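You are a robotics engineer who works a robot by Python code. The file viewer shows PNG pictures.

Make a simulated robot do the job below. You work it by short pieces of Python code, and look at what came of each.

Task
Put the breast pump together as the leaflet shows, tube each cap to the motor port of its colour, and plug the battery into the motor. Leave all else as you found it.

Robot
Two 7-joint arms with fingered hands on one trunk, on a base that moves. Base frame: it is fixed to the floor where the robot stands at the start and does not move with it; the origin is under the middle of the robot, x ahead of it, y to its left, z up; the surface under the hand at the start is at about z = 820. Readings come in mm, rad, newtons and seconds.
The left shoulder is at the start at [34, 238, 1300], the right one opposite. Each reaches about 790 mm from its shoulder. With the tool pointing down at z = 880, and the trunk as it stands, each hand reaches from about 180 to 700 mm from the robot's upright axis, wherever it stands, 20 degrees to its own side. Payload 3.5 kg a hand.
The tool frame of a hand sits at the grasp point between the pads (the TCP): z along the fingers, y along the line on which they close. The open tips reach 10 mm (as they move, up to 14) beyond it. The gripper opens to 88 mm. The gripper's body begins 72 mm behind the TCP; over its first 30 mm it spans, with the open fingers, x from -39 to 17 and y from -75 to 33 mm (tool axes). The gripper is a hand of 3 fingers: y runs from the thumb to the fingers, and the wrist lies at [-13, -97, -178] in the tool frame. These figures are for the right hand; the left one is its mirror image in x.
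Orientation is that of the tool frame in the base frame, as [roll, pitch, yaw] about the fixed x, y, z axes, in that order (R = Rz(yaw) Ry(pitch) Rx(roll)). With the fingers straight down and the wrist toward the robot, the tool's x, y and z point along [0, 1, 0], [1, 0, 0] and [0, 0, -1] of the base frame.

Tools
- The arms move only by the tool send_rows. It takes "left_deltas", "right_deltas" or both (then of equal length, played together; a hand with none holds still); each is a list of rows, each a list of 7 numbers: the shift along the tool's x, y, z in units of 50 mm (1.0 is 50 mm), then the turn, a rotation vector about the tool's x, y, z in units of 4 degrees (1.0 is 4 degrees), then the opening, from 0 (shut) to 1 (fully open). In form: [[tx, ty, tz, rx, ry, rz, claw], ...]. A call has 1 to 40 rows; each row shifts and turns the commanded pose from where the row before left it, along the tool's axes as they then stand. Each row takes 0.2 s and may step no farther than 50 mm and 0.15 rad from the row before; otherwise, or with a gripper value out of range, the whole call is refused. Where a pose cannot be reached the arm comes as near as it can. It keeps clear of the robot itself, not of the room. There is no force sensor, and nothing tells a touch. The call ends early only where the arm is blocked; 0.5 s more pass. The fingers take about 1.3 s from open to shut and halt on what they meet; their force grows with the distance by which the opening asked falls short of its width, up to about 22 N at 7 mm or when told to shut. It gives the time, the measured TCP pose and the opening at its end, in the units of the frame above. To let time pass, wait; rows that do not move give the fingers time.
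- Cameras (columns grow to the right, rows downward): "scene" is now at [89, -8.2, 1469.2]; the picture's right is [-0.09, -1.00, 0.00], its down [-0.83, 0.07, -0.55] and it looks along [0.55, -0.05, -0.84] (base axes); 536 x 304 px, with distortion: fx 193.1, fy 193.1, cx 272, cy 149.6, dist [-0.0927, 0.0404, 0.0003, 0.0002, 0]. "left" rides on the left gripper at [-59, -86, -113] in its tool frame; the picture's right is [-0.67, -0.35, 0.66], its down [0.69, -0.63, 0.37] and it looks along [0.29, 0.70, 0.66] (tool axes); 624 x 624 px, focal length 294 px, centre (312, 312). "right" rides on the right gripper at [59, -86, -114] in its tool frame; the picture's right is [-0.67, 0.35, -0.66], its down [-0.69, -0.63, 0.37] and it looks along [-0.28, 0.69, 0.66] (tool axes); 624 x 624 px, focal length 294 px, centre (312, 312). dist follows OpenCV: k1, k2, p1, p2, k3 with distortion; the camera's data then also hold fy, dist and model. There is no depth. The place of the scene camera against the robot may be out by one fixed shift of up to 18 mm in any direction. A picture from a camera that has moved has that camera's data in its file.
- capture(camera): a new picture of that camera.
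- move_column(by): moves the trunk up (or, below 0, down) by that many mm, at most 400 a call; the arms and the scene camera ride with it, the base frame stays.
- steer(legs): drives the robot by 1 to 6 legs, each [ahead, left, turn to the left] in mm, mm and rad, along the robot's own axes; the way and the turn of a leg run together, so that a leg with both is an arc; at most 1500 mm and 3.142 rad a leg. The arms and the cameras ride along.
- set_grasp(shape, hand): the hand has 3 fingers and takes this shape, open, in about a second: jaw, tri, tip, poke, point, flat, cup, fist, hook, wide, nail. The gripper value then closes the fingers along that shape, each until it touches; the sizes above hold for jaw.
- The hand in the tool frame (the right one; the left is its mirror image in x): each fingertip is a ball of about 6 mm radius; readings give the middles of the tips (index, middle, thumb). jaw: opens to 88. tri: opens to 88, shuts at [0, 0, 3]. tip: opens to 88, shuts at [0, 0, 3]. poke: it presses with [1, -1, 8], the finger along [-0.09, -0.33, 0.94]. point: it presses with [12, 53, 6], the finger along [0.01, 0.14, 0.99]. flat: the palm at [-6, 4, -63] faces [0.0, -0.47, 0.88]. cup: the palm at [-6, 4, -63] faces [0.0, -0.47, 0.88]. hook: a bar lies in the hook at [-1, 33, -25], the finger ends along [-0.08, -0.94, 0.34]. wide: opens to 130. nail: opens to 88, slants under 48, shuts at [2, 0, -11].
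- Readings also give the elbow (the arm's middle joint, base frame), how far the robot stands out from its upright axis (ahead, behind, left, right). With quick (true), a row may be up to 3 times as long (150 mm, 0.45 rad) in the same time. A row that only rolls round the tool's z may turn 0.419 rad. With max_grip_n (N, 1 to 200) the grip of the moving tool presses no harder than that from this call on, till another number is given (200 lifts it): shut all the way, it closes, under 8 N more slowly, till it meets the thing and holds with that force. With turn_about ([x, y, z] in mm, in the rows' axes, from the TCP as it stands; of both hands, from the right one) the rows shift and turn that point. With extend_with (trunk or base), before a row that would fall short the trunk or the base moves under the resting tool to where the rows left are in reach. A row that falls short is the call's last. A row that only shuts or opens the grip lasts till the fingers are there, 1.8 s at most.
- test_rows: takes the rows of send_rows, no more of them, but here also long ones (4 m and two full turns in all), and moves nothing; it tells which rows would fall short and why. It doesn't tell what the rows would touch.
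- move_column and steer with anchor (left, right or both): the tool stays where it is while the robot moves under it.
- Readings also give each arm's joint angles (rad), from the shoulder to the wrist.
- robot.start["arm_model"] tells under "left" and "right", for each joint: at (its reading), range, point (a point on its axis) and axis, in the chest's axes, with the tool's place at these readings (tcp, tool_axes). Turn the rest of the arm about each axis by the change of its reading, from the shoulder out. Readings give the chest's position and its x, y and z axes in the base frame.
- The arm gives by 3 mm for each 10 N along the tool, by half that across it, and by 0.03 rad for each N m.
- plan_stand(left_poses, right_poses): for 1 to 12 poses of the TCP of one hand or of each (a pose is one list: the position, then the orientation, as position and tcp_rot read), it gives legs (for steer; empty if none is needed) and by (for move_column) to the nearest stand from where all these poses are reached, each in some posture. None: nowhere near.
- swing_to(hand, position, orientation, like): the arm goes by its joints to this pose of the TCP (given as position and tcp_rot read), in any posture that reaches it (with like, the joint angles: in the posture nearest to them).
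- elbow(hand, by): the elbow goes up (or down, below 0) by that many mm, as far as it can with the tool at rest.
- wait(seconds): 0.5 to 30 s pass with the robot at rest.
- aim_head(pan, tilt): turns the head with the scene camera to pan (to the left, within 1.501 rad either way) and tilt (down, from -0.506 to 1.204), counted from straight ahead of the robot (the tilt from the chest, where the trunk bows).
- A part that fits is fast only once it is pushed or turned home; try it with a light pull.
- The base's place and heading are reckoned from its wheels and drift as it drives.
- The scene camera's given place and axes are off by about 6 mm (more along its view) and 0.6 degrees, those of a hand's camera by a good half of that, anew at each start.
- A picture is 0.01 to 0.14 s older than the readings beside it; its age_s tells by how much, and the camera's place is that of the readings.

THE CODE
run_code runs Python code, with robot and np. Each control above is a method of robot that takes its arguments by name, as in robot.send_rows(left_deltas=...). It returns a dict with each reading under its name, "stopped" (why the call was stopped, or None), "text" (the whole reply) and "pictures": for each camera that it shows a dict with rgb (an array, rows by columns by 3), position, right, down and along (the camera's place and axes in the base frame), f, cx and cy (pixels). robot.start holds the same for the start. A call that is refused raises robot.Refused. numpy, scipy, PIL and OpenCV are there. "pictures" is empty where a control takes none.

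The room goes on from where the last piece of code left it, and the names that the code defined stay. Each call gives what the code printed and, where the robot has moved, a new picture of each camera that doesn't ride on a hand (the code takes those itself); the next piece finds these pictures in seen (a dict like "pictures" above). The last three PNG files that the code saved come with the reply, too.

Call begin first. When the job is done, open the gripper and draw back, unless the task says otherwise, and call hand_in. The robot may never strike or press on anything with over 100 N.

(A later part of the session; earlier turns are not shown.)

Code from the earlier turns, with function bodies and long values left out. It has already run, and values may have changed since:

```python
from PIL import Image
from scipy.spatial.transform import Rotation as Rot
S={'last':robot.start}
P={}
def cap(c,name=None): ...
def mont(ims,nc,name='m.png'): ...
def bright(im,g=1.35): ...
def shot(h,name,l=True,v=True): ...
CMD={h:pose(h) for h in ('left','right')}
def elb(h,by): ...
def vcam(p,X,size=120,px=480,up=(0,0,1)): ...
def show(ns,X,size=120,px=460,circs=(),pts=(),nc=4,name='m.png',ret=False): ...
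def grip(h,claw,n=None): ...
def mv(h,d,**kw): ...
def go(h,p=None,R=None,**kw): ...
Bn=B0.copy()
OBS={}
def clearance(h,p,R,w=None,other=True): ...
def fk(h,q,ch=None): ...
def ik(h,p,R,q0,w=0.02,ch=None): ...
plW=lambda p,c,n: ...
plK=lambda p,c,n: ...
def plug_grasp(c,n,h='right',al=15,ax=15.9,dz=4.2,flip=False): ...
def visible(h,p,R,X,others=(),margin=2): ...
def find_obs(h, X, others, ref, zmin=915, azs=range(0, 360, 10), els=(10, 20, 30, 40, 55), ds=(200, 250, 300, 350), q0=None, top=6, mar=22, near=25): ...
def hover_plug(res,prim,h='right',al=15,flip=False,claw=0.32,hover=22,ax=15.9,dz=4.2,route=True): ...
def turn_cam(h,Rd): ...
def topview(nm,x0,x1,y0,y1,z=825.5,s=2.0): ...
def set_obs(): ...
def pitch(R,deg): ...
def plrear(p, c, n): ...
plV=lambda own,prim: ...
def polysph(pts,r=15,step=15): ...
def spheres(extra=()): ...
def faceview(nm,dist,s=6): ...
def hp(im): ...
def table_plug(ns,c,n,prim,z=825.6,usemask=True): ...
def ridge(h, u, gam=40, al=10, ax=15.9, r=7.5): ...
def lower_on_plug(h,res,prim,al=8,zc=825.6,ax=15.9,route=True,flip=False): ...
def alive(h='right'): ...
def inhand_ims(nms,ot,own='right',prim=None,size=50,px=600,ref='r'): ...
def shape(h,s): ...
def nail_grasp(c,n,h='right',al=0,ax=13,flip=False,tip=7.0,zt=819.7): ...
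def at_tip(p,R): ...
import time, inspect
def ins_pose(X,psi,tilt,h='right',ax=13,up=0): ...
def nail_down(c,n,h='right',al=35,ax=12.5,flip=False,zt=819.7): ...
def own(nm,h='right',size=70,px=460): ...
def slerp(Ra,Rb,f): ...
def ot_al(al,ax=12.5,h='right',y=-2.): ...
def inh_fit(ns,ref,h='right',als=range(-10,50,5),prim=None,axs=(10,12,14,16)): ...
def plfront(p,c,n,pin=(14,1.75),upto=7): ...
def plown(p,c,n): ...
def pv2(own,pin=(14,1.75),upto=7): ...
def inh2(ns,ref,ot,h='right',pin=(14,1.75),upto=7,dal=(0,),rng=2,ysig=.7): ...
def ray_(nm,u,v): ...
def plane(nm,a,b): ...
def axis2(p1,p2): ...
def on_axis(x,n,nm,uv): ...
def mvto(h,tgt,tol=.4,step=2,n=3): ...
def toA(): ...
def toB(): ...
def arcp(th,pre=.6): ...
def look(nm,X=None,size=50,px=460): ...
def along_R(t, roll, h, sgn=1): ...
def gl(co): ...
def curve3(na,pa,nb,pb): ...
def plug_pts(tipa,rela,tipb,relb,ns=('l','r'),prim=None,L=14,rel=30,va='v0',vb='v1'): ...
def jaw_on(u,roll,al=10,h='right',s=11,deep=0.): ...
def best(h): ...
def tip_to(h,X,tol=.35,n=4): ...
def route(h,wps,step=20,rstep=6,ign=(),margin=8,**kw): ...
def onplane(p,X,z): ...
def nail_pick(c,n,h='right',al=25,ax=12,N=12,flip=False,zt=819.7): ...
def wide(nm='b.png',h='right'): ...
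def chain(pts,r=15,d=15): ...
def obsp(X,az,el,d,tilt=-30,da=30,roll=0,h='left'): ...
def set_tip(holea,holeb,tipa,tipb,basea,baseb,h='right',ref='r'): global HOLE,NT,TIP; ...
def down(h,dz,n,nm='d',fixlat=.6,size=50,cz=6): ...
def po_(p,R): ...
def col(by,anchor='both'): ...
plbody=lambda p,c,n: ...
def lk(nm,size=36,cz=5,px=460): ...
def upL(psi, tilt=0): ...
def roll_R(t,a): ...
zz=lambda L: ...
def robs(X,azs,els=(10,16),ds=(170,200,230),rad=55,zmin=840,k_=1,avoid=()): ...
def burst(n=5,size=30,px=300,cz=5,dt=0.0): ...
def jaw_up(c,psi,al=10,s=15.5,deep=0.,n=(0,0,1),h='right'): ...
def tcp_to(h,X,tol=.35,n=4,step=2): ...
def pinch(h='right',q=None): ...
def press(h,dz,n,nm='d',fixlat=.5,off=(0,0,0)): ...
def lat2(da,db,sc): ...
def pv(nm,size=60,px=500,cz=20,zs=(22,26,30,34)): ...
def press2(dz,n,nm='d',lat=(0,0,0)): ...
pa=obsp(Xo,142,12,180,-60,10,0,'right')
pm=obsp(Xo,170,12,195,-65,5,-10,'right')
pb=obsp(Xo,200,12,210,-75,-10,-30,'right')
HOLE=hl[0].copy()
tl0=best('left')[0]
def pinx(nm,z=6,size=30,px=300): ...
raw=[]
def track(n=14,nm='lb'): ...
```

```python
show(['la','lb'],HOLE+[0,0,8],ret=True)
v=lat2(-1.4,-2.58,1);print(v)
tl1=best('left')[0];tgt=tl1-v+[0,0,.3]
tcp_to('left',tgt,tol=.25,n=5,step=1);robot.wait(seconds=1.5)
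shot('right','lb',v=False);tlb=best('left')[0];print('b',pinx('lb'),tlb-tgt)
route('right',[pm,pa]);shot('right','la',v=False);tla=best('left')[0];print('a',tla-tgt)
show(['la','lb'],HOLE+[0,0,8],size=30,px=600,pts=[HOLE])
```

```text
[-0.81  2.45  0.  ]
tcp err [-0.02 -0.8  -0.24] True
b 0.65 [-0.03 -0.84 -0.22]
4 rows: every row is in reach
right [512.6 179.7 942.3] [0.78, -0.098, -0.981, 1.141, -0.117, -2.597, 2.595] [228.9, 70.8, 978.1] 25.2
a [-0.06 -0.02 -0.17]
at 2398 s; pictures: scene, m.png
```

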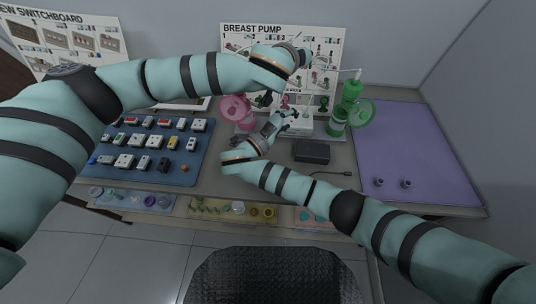

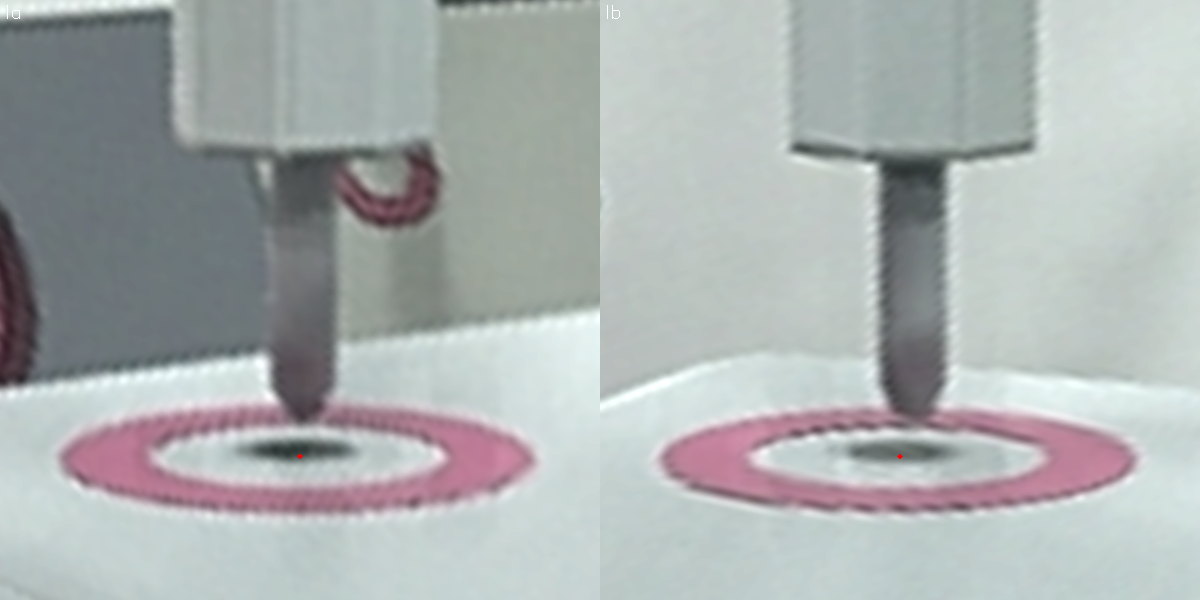

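```python
ims=[];ref_=tla.copy()
for i,dz in enumerate((1.2,1.2,1.2,1.2)):
    e=ref_-best('left')[0];e[2]=0
    mv('left',np.clip(e,-.6,.6)*.7+[0,0,-dz],step=1,q=True);print(np.round(best('left')[0]-ref_,2))
    shot('right','d%d'%i,v=False);ims+=show(['d%d'%i],HOLE+[0,0,14],size=44,px=440,ret=True,pts=[HOLE])
mont(ims,4)
```

```text
[-0.44  0.14 -1.42]
[-0.16  0.71 -2.11]
[ 0.17  0.33 -2.87]
[ 0.06  0.05 -4.39]
at 2402 s; pictures: scene, m.png
```

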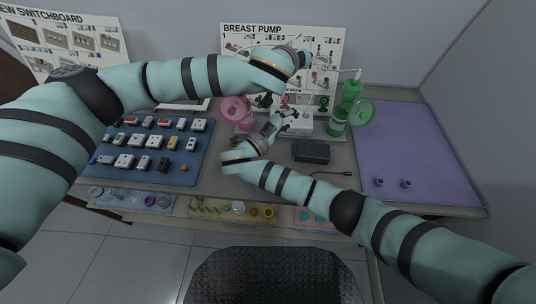

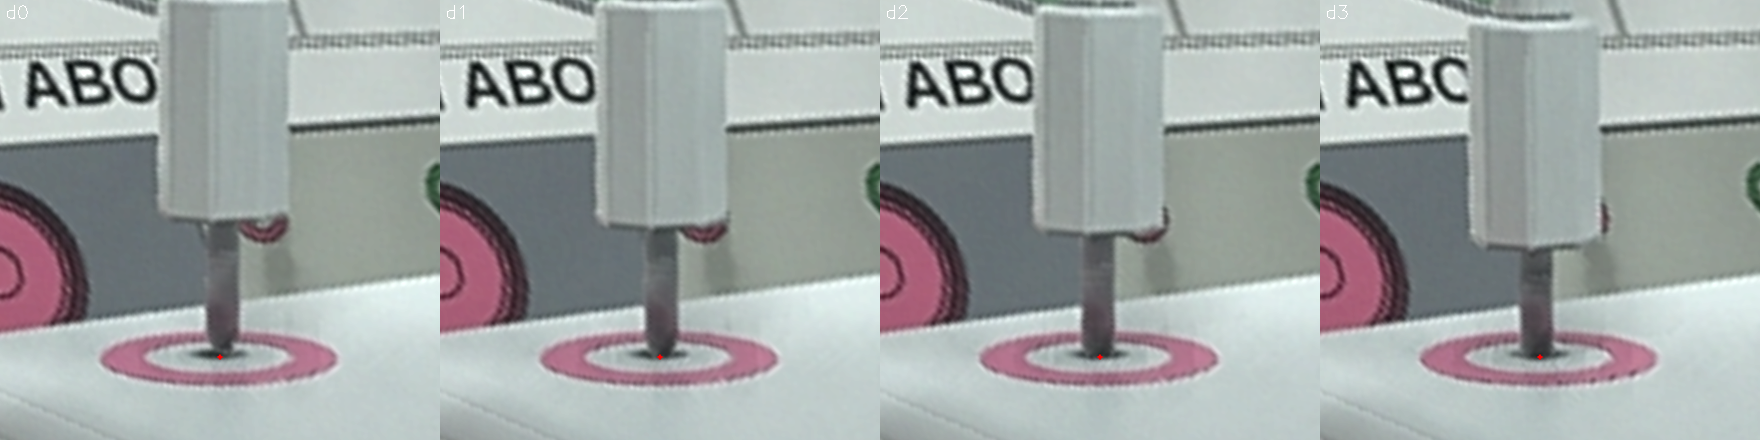

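```python
mv('left',[0,0,-.8],step=1,q=True)
shot('right','la',v=False);route('right',[pm]);shot('right','lm',v=False);elb('right',-60)
show(['la','lm'],HOLE+[0,0,16],size=50,px=600,pts=[HOLE,HOLE+[0,0,11.5],HOLE+[0,0,33.5]])
print(list(OBS))
for psi in (22,30,38,45,52,58):
  for al in (4,10):
    p,R=jaw_up(HOLE+[0,0,11.5],psi,al,s=11.5);q,e=ik('right',p,R,[.6,.2,-.8,1.5,-.4,-1.2,2.8])
    print(psi,al,np.round(q,2),round(e,2),np.round(fk('right',q)[2][3]),{k:round(v) for k,v in clearance('right',p-[0,0,8],R,w=12).items() if v<60})
```

```text
2 rows: every row is in reach
right [539.  169.5 965.9] [1.014, 0.473, -1.485, 1.717, -0.04, -2.138, 2.372] [298.1, -72.7, 1044.8] 25.2
elbow [253.0, -78.7, 989.9] None
['g', 'p', 'motor', 'blue', 'batt', 'tg', 'pplug']
22 4 [ 0.36 -0.37 -0.18  1.3  -1.38 -0.71  2.97] 2.01 [128. 111. 940.] {'p': 40, 'motor': 1, 'batt': 29, 'tg': 30, 'table': 25}
22 10 [ 0.39 -0.37 -0.2   1.25 -1.33 -0.81  2.97] 0.44 [136. 113. 943.] {'p': 31, 'motor': 1, 'batt': 37, 'tg': 31, 'table': 44, 'other': 53}
30 4 [ 0.33 -0.37 -0.12  1.3  -1.51 -0.49  2.97] 0.8 [123. 109. 937.] {'p': 57, 'motor': 1, 'batt': 16, 'tg': 22, 'table': 25}
30 10 [ 0.42 -0.14 -0.43  1.32 -1.02 -0.86  2.97] 0.0 [154.  54. 929.] {'p': 48, 'motor': 1, 'batt': 25, 'tg': 22, 'table': 44, 'other': 51}
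38 4 [ 0.34 -0.23 -0.21  1.31 -1.39 -0.41  2.97] 0.0 [131.  73. 926.] {'motor': -1, 'batt': 1, 'tg': 14, 'table': 25}
38 10 [ 0.47  0.06 -0.58  1.38 -0.79 -0.84  2.97] 0.0 [174.   2. 931.] {'motor': 1, 'batt': 15, 'tg': 14, 'table': 44, 'other': 54}
45 4 [ 0.39 -0.01 -0.41  1.34 -1.09 -0.46  2.97] 0.0 [153.  15. 923.] {'motor': -1, 'batt': -7, 'tg': 8, 'table': 25}
45 10 [ 0.51  0.19 -0.67  1.41 -0.68 -0.76  2.97] 0.0 [189. -33. 939.] {'motor': 1, 'batt': 8, 'tg': 8, 'table': 44, 'other': 59}
52 4 [ 0.44  0.12 -0.5   1.35 -0.97 -0.38  2.97] 0.0 [169. -19. 928.] {'motor': -2, 'batt': -9, 'tg': -2, 'table': 25}
52 10 [ 0.55  0.29 -0.73  1.42 -0.62 -0.64  2.97] 0.0 [202. -60. 950.] {'motor': 1, 'batt': 6, 'tg': -2, 'table': 44}
58 4 [ 0.47  0.19 -0.54  1.34 -0.93 -0.28  2.97] 0.0 [181. -40. 935.] {'motor': -6, 'batt': -9, 'tg': -10, 'table': 25}
58 10 [ 0.59  0.36 -0.77  1.41 -0.6  -0.52  2.97] 0.0 [212. -78. 961.] {'g': 51, 'motor': 1, 'batt': 6, 'tg': -10, 'table': 44}
at 2410 s; pictures: scene, m.png
```

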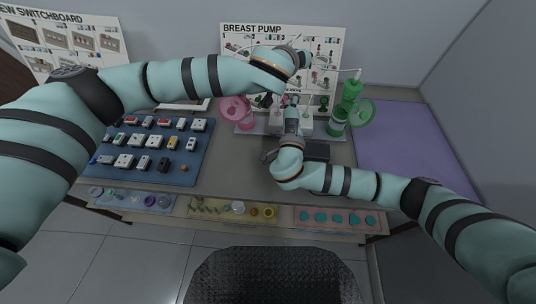

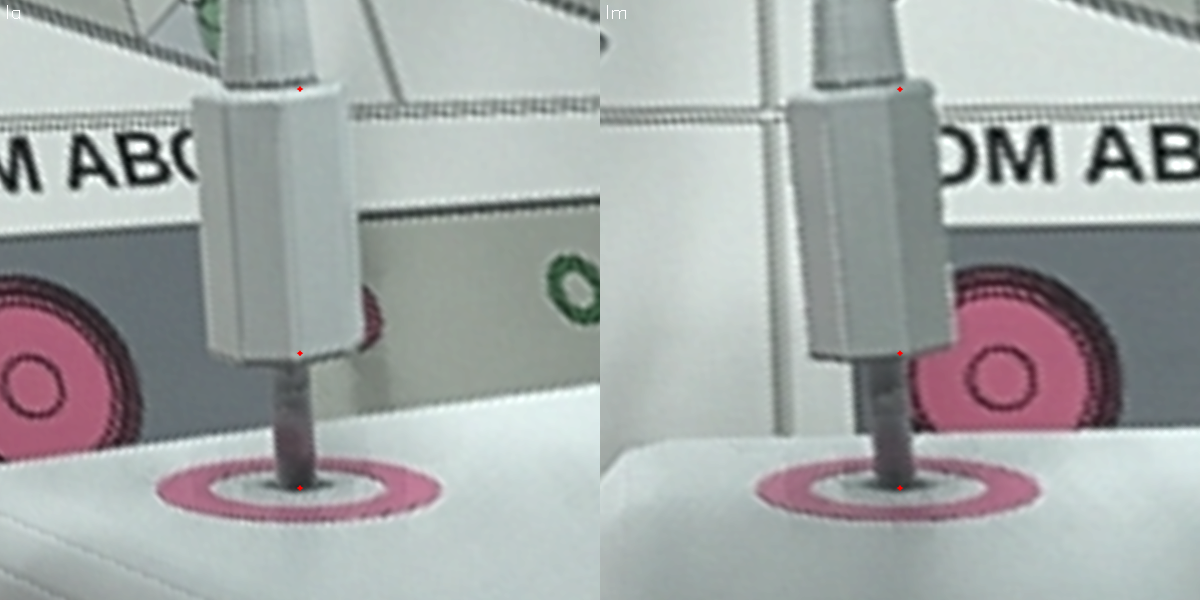

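```python
mv('left',[0,-1.5,.7],step=1,q=True);robot.wait(seconds=1);shot('right','lm',v=False)
pj,Rj=jaw_up(HOLE+[0,0,11.3],34,al=9,s=11.5,deep=-.2)
pre=pj-Rj[:,2]*45+[0,0,4]
route('right',[(np.array([520,170,945.]),slerp(pm[1],Rj,.5))],claw=0.3)
elb('right',-50)
route('right',[(pre,Rj)],ign=('motor',))
t_,R_=tcp_to('right',pre,tol=.8,n=2);print(np.degrees(Rot.from_matrix(R_@Rj.T).as_rotvec()))
shot('right','r0',v=False)
show(['lm','r0'],HOLE+[0,0,20],size=60,px=600,pts=[HOLE,HOLE+[0,0,11.5],HOLE+[0,0,33.5]])
```

```text
2 rows: every row is in reach
right [520.5 171.8 945.3] [0.553, 0.38, -1.021, 1.805, -0.483, -1.651, 2.62] [198.8, -82.6, 952.3] 25.2
elbow [110.0, -14.9, 904.1] None
2 rows: every row is in reach
right [561.9 188.5 919.3] [0.276, -0.016, -0.497, 1.592, -0.862, -0.827, 2.831] [118.2, 11.5, 909.8] 25.2
tcp err [ 0.18  0.7  -0.4 ] True
[ 0.26 -0.2   0.31]
at 2419 s; pictures: scene, m.png
```

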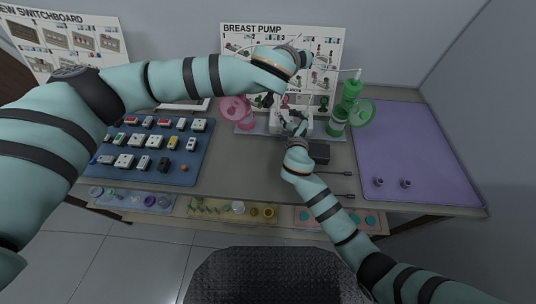

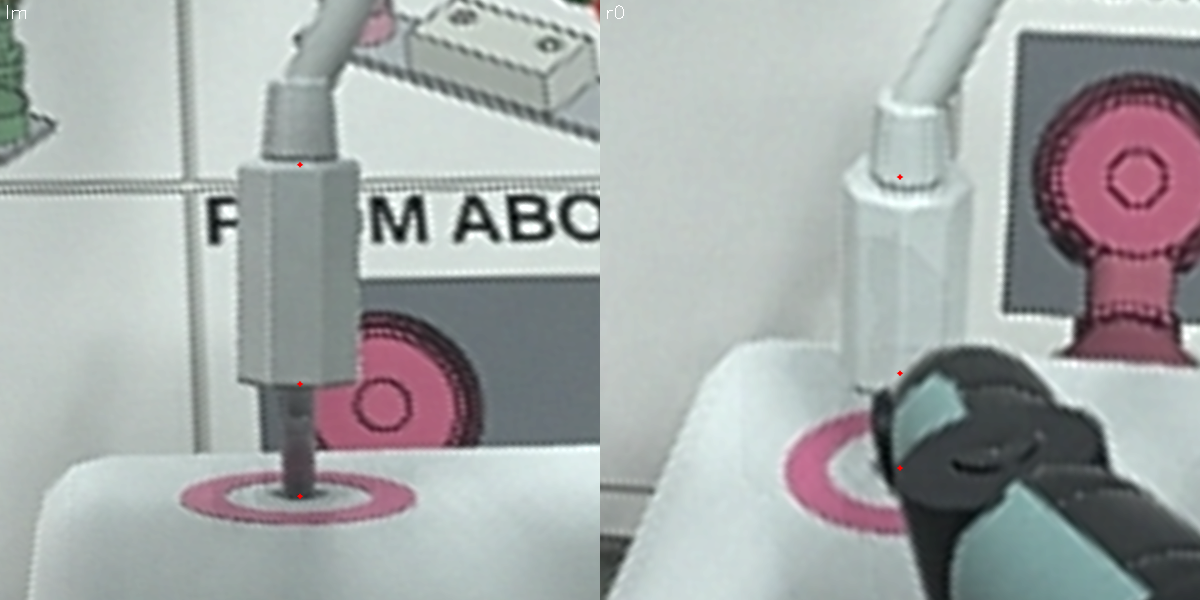

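```python
go('right',CMD['right'][0]+(pj-pre),step=6,q=True);t_,R_=tcp_to('right',pj,tol=.3)
print(np.degrees(Rot.from_matrix(R_@Rj.T).as_rotvec()),S['last']['right_joint angles'])
ims=pv('r0');grip('right',0.21);ims+=pv('r1');print(best('right')[0]-pj);mont(ims,2)
```

```text
tcp err [0.71 0.02 0.7 ] True
[ 0.24 -0.19  0.32] [0.438, -0.028, -0.522, 1.363, -0.911, -0.853, 3.002]
grip right 17.1 [[5.2, 15.1, 2.9], [-10.4, 15.0, 3.6], [0.6, -16.5, 2.6]] None
[ 0.56 -0.69 -0.03]
at 2431 s; pictures: scene, m.png
```

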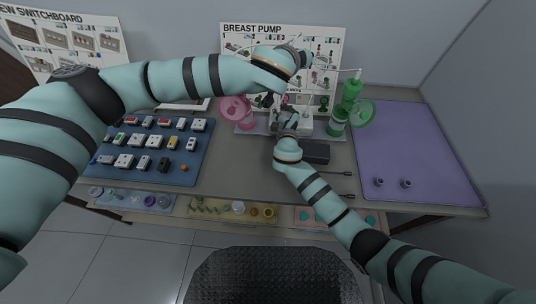

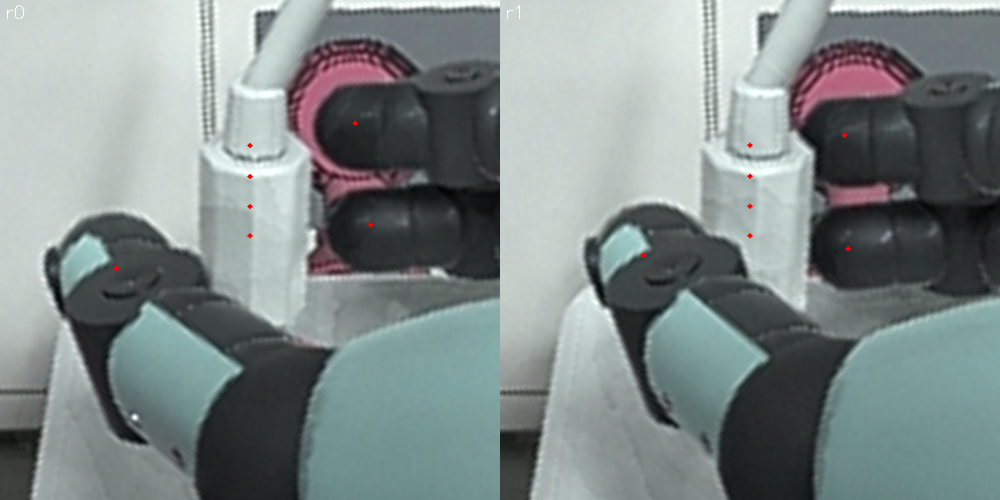

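```python
grip('right',0,10);ims=pv('r2');alive();print(P['r2']['best'][0]-pj,'lag0',P['r2']['best'][0]-CMD['right'][0])
mv('left',[0,0,-4],step=2,q=True)
ims+=press2(1.5,2,lat=(-.3,.4,0))
mont(ims,3)
```

```text
grip right 8.1 [[5.4, 9.1, 3.9], [-8.5, 9.3, 2.8], [0.6, -11.9, 2.4]] None
[ 0.48 -0.4  -0.02] lag0 [0.5  1.45 0.75]
tcp-pj [-0.5 -0.3 -0.6] lag [-0.1  1.1  1.7] [[5.5, 8.0, 3.9], [-8.5, 9.3, 2.8], [0.6, -11.9, 2.4]]
tcp-pj [-0.1 -1.1 -2.1] lag [0.2 0.3 1.7] [[5.7, 8.9, 4.8], [-8.5, 9.3, 2.8], [0.4, -10.8, 2.5]]
at 2438 s; pictures: scene, m.png
```

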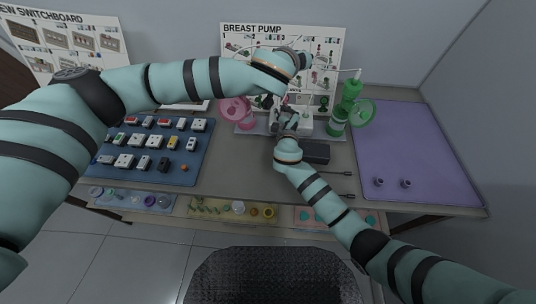

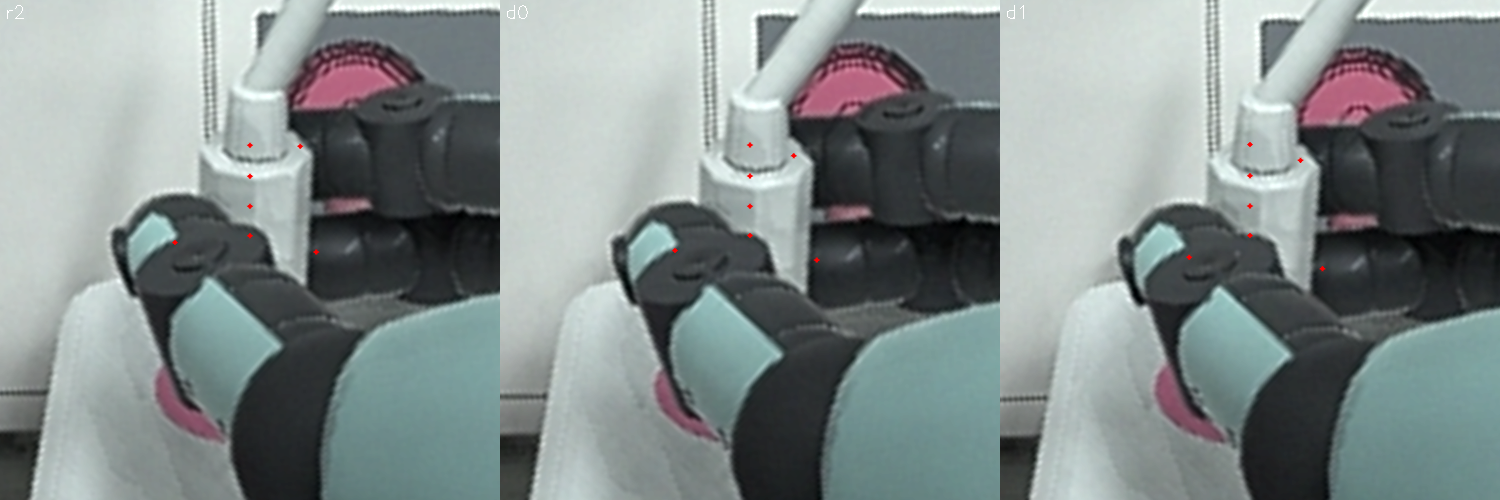

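```python
grip('right',0,16);ims=press2(1.6,2,lat=(.2,1.6,0));ims+=press2(1.6,2,nm='e');mont(ims,4)
```

```text
grip right 6.6 [[5.0, 8.2, 2.9], [-8.9, 8.3, 3.3], [0.4, -10.8, 2.5]] None
tcp-pj [ 0.2 -0.5 -3.9] lag [ 0.4 -0.6  1.5] [[5.0, 8.2, 2.9], [-8.9, 8.3, 3.3], [0.5, -11.3, 2.3]]
tcp-pj [ 0.3 -0.1 -5.3] lag [ 0.4 -0.3  1.6] [[5.0, 8.2, 2.9], [-8.9, 8.3, 3.3], [0.5, -11.3, 2.3]]
tcp-pj [ 0.2 -0.3 -6.1] lag [ 0.3 -0.5  2.5] [[5.0, 8.2, 2.9], [-8.9, 8.3, 3.3], [0.5, -11.3, 2.3]]
tcp-pj [ 0.1 -0.1 -7.2] lag [ 0.2 -0.2  2.9] [[5.0, 8.2, 2.9], [-8.9, 8.3, 3.3], [0.5, -11.3, 2.3]]
at 2443 s; pictures: scene, m.png
```

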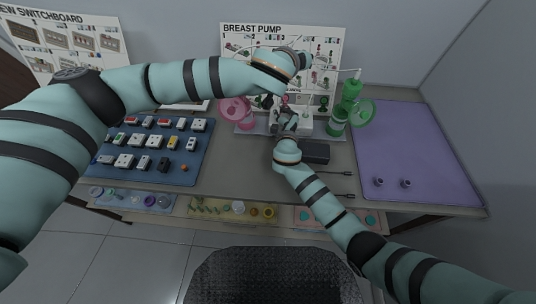

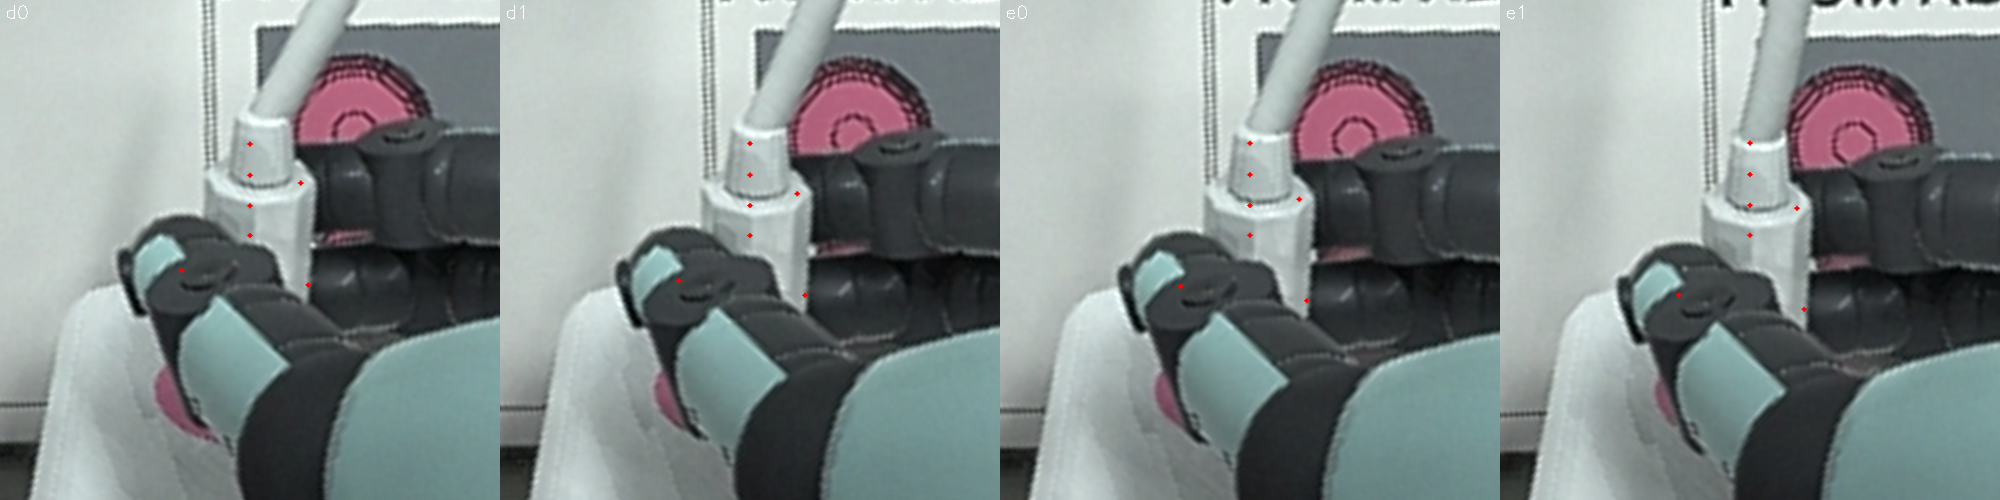

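```python
mv('left',[0,0,-9],step=2,q=True)
mv('right',[0,0,2],step=1,q=True);grip('right',0.25);ims=pv('r0')
pj=jaw_up(HOLE+[0,0,4.7],34,al=9,s=16,deep=-.2)[0]
tcp_to('right',pj,tol=.45);ims+=pv('r1')
grip('right',0,20);ims+=pv('r2');print('lag0',P['r2']['best'][0]-CMD['right'][0]);ims+=press2(1.8,5);mont(ims,4)
```

```text
grip right 20.4 [[5.2, 17.7, 4.3], [-9.2, 16.8, 3.0], [0.0, -16.8, 1.6]] None
tcp err [-0.02  0.04  0.09] True
grip right 6.2 [[7.1, 7.8, 2.5], [-8.9, 10.2, 3.2], [0.1, -10.0, 2.2]] None
lag0 [0.19 0.41 1.83]
tcp-pj [-0.5  0.2  1.1] lag [-0.3  0.6  3.6] [[6.9, 6.6, 4.3], [-9.1, 10.0, 4.1], [-0.7, -8.4, 2.0]]
tcp-pj [-0.7  0.4 -0.2] lag [-0.5  0.9  4.1] [[7.7, 6.3, 4.3], [-7.9, 11.0, 4.0], [0.2, -8.9, 1.7]]
tcp-pj [-0.5 -0.  -1.3] lag [-0.3  0.4  4.9] [[9.1, 6.6, 3.2], [-7.9, 11.0, 4.0], [0.7, -8.6, 2.2]]
Traceback (most recent call last):
  File "code422", line 5, in <module>
    grip('right',0,20);ims+=pv('r2');print('lag0',P['r2']['best'][0]-CMD['right'][0]);ims+=press2(1.8,5);mont(ims,4)
                                                                                           ~~~~~~^^^^^^^
  File "code399", line 7, in press2
    print('tcp-pj',np.round(t-pj,1),'lag',np.round(t-CMD['right'][0],1),S['last']['right_fingertips']);alive()
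                                                                                                       ~~~~~^^
  File "code210", line 7, in alive
    if S['last'][h+'_width']<3.5: raise RuntimeError('lost')
                                  ^^^^^^^^^^^^^^^^^^^^^^^^^^
RuntimeError: lost
at 2454 s; pictures: scene
```

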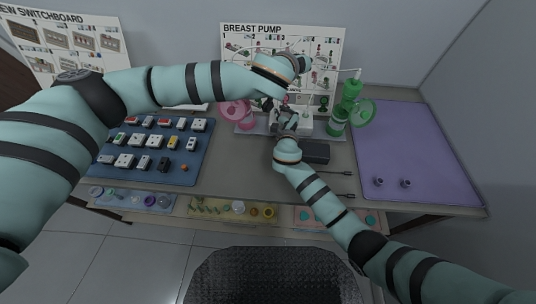

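```python
print(S['last']['right_fingertips'],S['last']['right_width'])
ims=[]
for nm in ['r0','r1','r2','d0','d1','d2','d3']:
    ims+=show([nm],HOLE+[0,0,20],size=60,px=450,ret=True,pts=[HOLE+[0,0,z] for z in (22,26,30,34)])
ims+=pv('r3',px=450);print(P['r3']['best'][0]-pj,P['r3']['best'][0]-CMD['right'][0])
mont(ims,4)
```

```text
[[9.1, 6.6, 3.2], [-7.9, 11.0, 4.0], [0.7, -8.6, 2.2]] 3.4
[-0.28  0.2  -1.47] [-0.04  0.63  4.71]
at 2458 s; pictures: m.png
```

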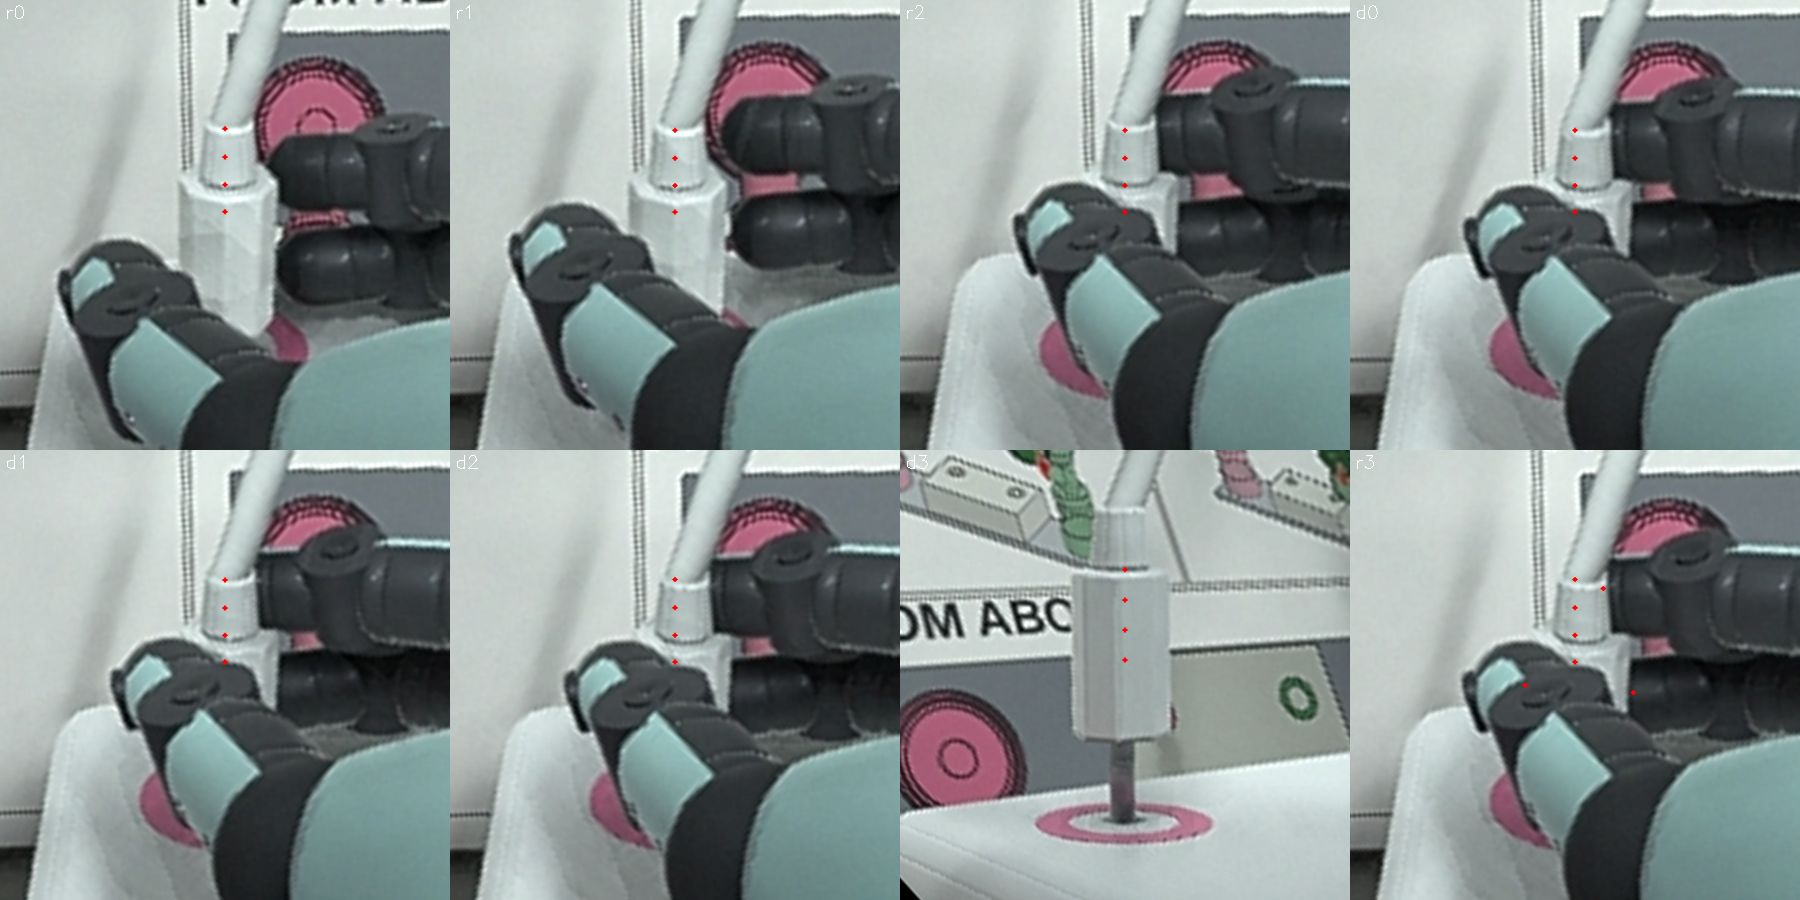

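```python
def press2(dz,n,nm='d',lat=(0,0,0),**kw):
    out=[]
    for i in range(n):
        mv('right',np.array(lat)*(i==0)+[0,0,-dz],step=1,q=True);out+=pv(nm+str(i),**kw);t=P[nm+str(i)]['best'][0]
        print('tcp-pj',np.round(t-pj,1),'lag',np.round(t-CMD['right'][0],1),S['last']['right_fingertips'])
        if S['last']['right_width']<1 or (t-CMD['right'][0])[2]>9: break
    return out
ims=press2(1.6,4,px=450);mont(ims,4)
```

```text
tcp-pj [-0.5  0.1 -3.3] lag [-0.2  0.5  4.5] [[9.1, 6.6, 3.2], [-7.9, 11.0, 4.0], [0.7, -8.6, 2.2]]
tcp-pj [-0.9  0.2 -5.2] lag [-0.6  0.6  4.2] [[9.1, 6.6, 3.2], [-7.9, 11.0, 4.0], [0.7, -8.6, 2.2]]
tcp-pj [-1.2  0.5 -5.7] lag [-1.   0.9  5.3] [[9.1, 6.6, 3.2], [-7.9, 11.0, 4.0], [0.7, -8.6, 2.2]]
tcp-pj [-1.3  0.5 -6. ] lag [-1.   1.   6.6] [[8.9, 6.6, 4.4], [-7.9, 11.0, 4.0], [0.7, -8.6, 2.2]]
at 2465 s; pictures: scene, m.png
```

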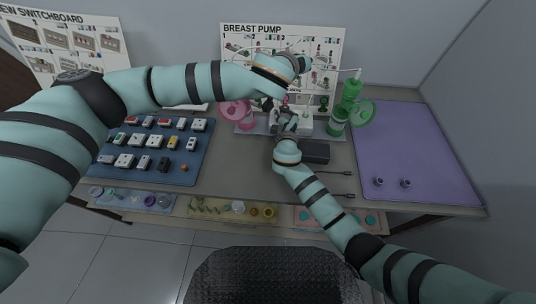

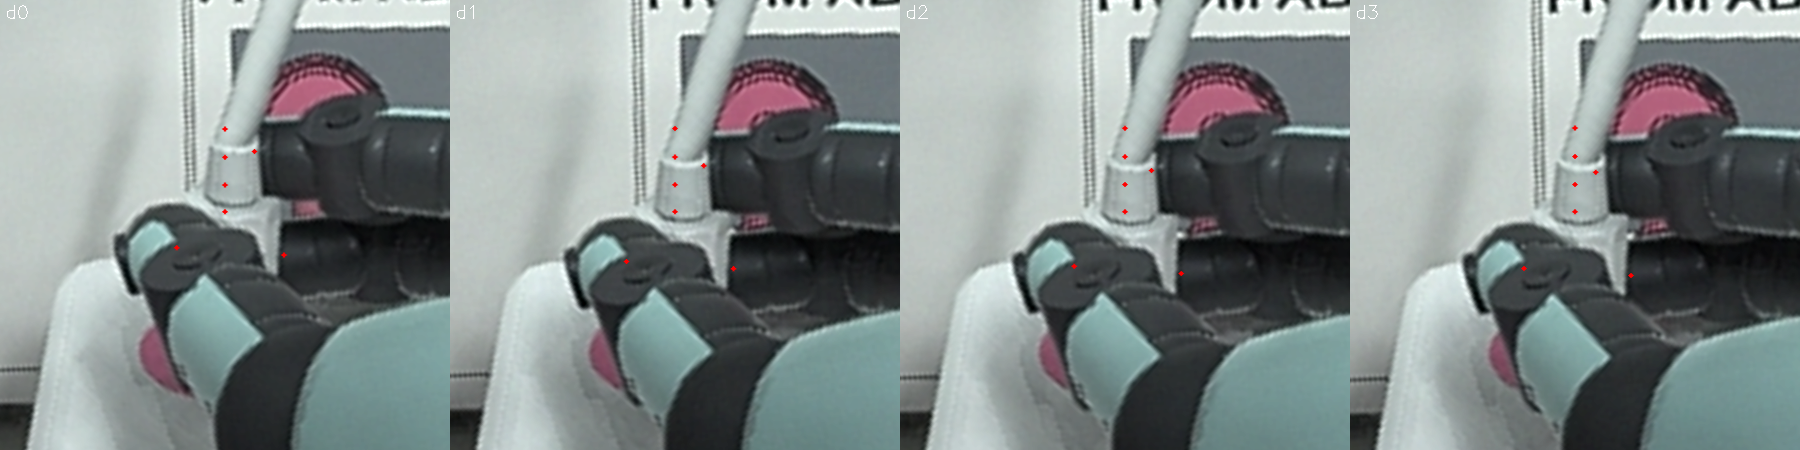

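```python
mv('right',[0,0,6],step=1.5,q=True);grip('right',0.3)
mv('right',-Rj[:,2]*45+[0,0,10],step=6,q=True)
route('right',[(np.array([520,170,945.]),slerp(pm[1],Rj,.5)),pm]);shot('right','lm',v=False)
route('right',[pa]);shot('right','la',v=False)
ims=show(['la','lm'],HOLE+[0,0,10],size=50,px=500,pts=[HOLE,HOLE+[0,0,22]],ret=True)+show(['lm'],Bn[0]+[0,0,10],size=50,px=500,pts=[Bn[0],Bn[0]+[0,0,22]],ret=True)
mont(ims,3)
```

```text
grip right 26.4 [[5.3, 19.0, 2.8], [-8.9, 19.5, 3.4], [-0.3, -19.5, 3.7]] None
4 rows: every row is in reach
right [539.  170.3 964.2] [0.466, 0.216, -0.846, 1.695, -0.908, -1.353, 1.677] [174.2, -42.0, 931.4] 26.4
2 rows: every row is in reach
right [511.7 179.3 942.3] [0.803, -0.08, -1.018, 1.147, -0.012, -2.665, 2.66] [236.0, 68.1, 981.3] 26.4
at 2477 s; pictures: scene, m.png
```

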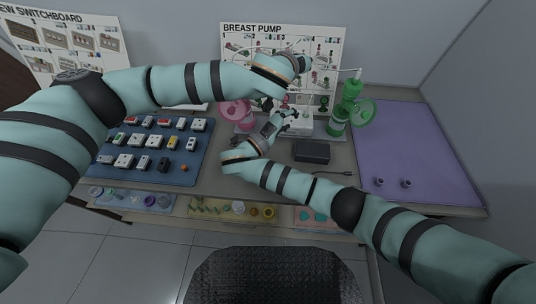

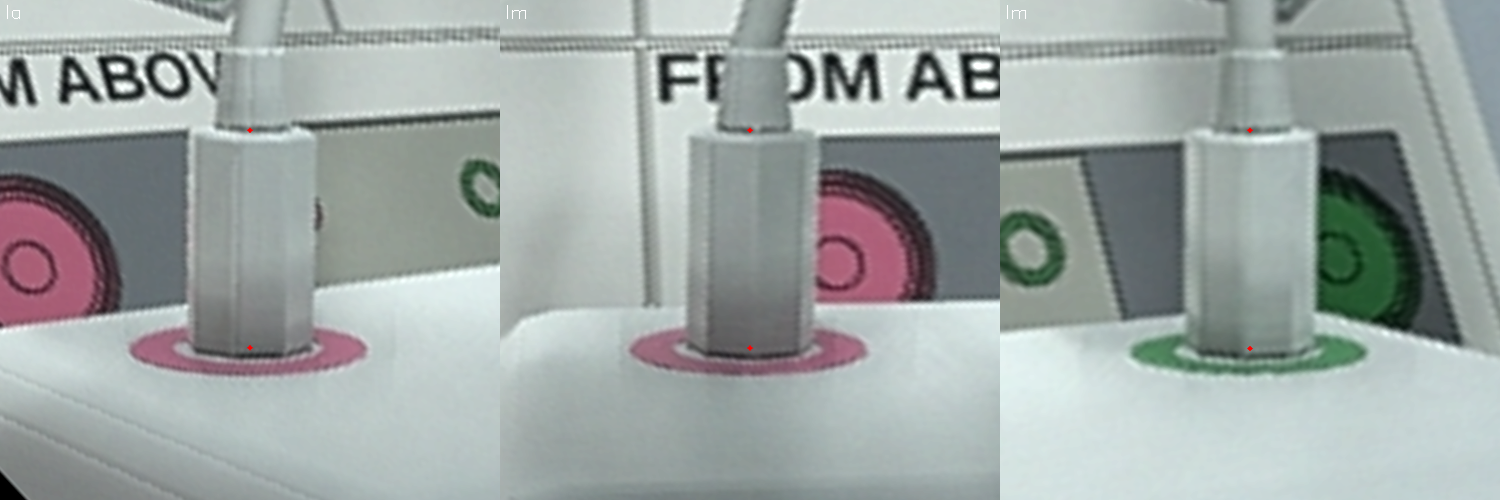

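```python
OBS['pm']=chain([HOLE,HOLE+[0,0,60]],r=8,d=8)
vw=obsp(np.array([600,250,1020.]),185,5,330,-60,5,0,'right');print(vw[0])
route('right',[(np.array([480,170,965.]),pm[1]),vw])
pl,Rl=CMD['left'];print(pl)
shot('right','r0');
route('left',[(pl+np.array([55,25,-14]),Rl)],step=6)
shot('right','r1',v=False)
show(['r0','r1'],[620,250,1020],size=420,px=620)
```

```text
[ 413.29  163.41 1066.17]
3 rows: every row is in reach
right [ 414.8  165.2 1066.4] [0.929, 0.62, -1.375, 2.414, 0.07, -2.379, 2.253] [280.0, -123.5, 1045.5] 26.4
[ 604.9   188.46 1079.77]
loc 110 dt [-0.97  0.04 -0.74] dr [0.16 0.04 0.03] rms 0.028
1 rows: every row is in reach
left [ 656.2  213.1 1066.4] [1.403, 0.553, -1.272, 1.513, 0.41, -0.96, 0.307] [344.7, 524.6, 1164.7] 0.0
at 2488 s; pictures: scene, m.png
```

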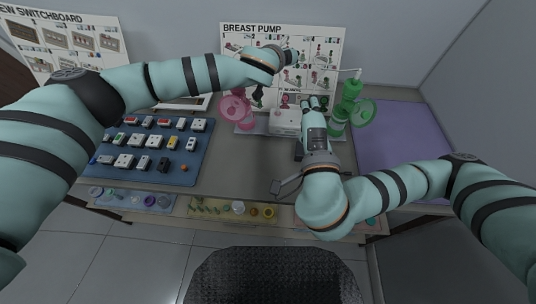

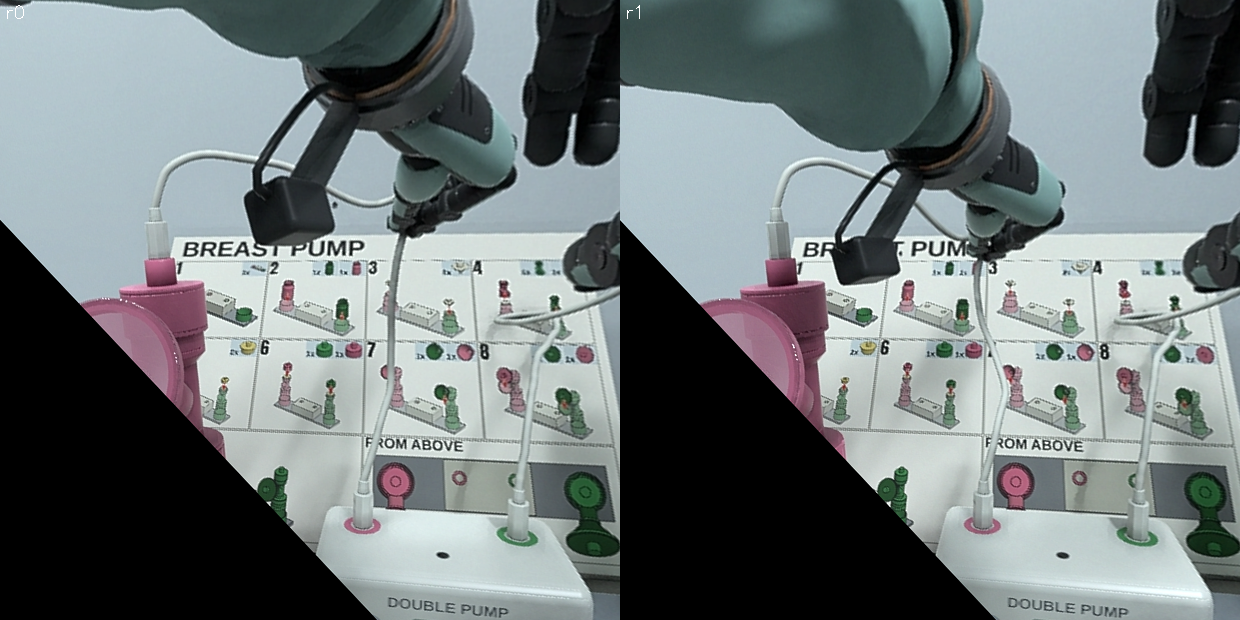

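```python
grip('left',0.4);shot('right','r0',v=False)
pl,Rl=CMD['left']
route('left',[(pl-Rl[:,2]*50+[0,0,10],Rl)],step=8);shot('right','r1',v=False)
show(['r0','r1'],[620,250,1020],size=420,px=620)
```

```text
grip left 36.0 [[-4.9, 23.4, 3.1], [9.2, 24.4, 3.4], [0.2, -24.8, 1.2]] None
1 rows: every row is in reach
left [ 611.4  200.4 1093.3] [1.428, 0.581, -1.246, 1.712, 0.51, -1.178, 0.375] [343.4, 531.0, 1176.2] 36.0
at 2496 s; pictures: scene, m.png
```

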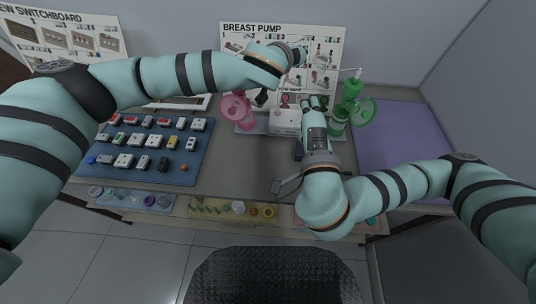

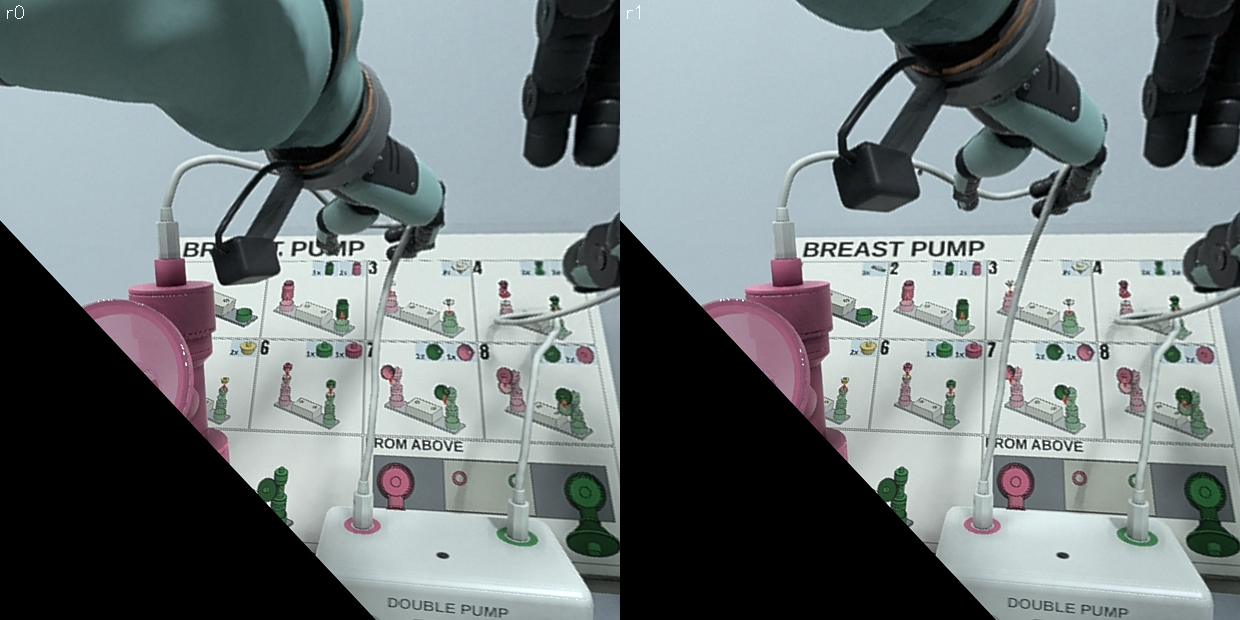

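```python
shot('left','l',v=False)
Image.fromarray(np.hstack([bright(P['l']['rgb'],1.2),bright(P['r1']['rgb'],1.2)])).save('b.png')
```

```text
at 2500 s; pictures: b.png
```

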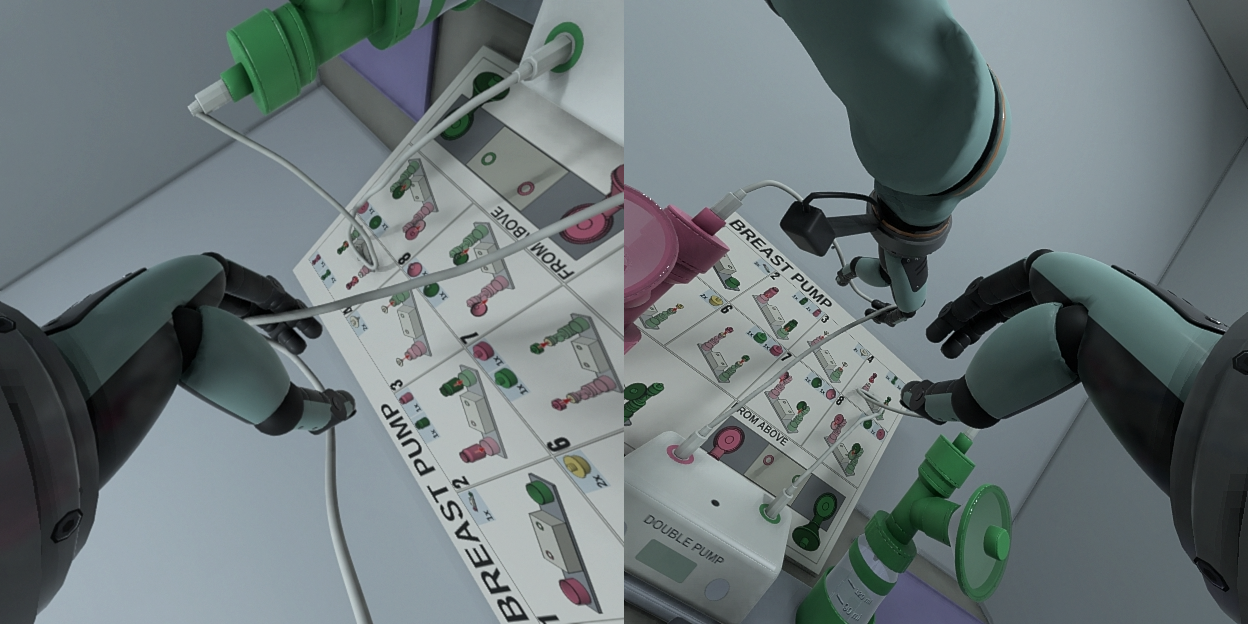

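```python
vw2=obsp(np.array([600,230,1000.]),195,-2,330,-60,5,0,'right');print(vw2[0])
route('right',[vw2])
grip('left',1.0);shot('right','r0',v=False)
pl,Rl=CMD['left']
route('left',[(pl-Rl[:,2]*45+[0,-15,25],Rl)],step=6);shot('right','r1',v=False)
show(['r0','r1'],[600,220,1020],size=420,px=620)
shot('left','l',v=False);Image.fromarray(bright(P['l']['rgb'],1.2)).save('b.png')
```

```text
[ 430.15  112.03 1005.89]
1 rows: every row is in reach
right [ 430.7  112.3 1005.4] [1.028, 0.962, -1.689, 2.37, -0.215, -1.991, 2.505] [266.7, -204.5, 1109.9] 26.4
grip left 83.2 [[-5.1, 48.6, 1.8], [8.9, 49.5, 3.0], [-0.4, -50.0, 0.7]] None
1 rows: every row is in reach
left [ 570.3  173.6 1132.7] [1.48, 0.539, -1.185, 1.824, 0.649, -1.401, 0.419] [350.9, 515.6, 1188.2] 83.2
at 2515 s; pictures: scene, m.png, b.png
```

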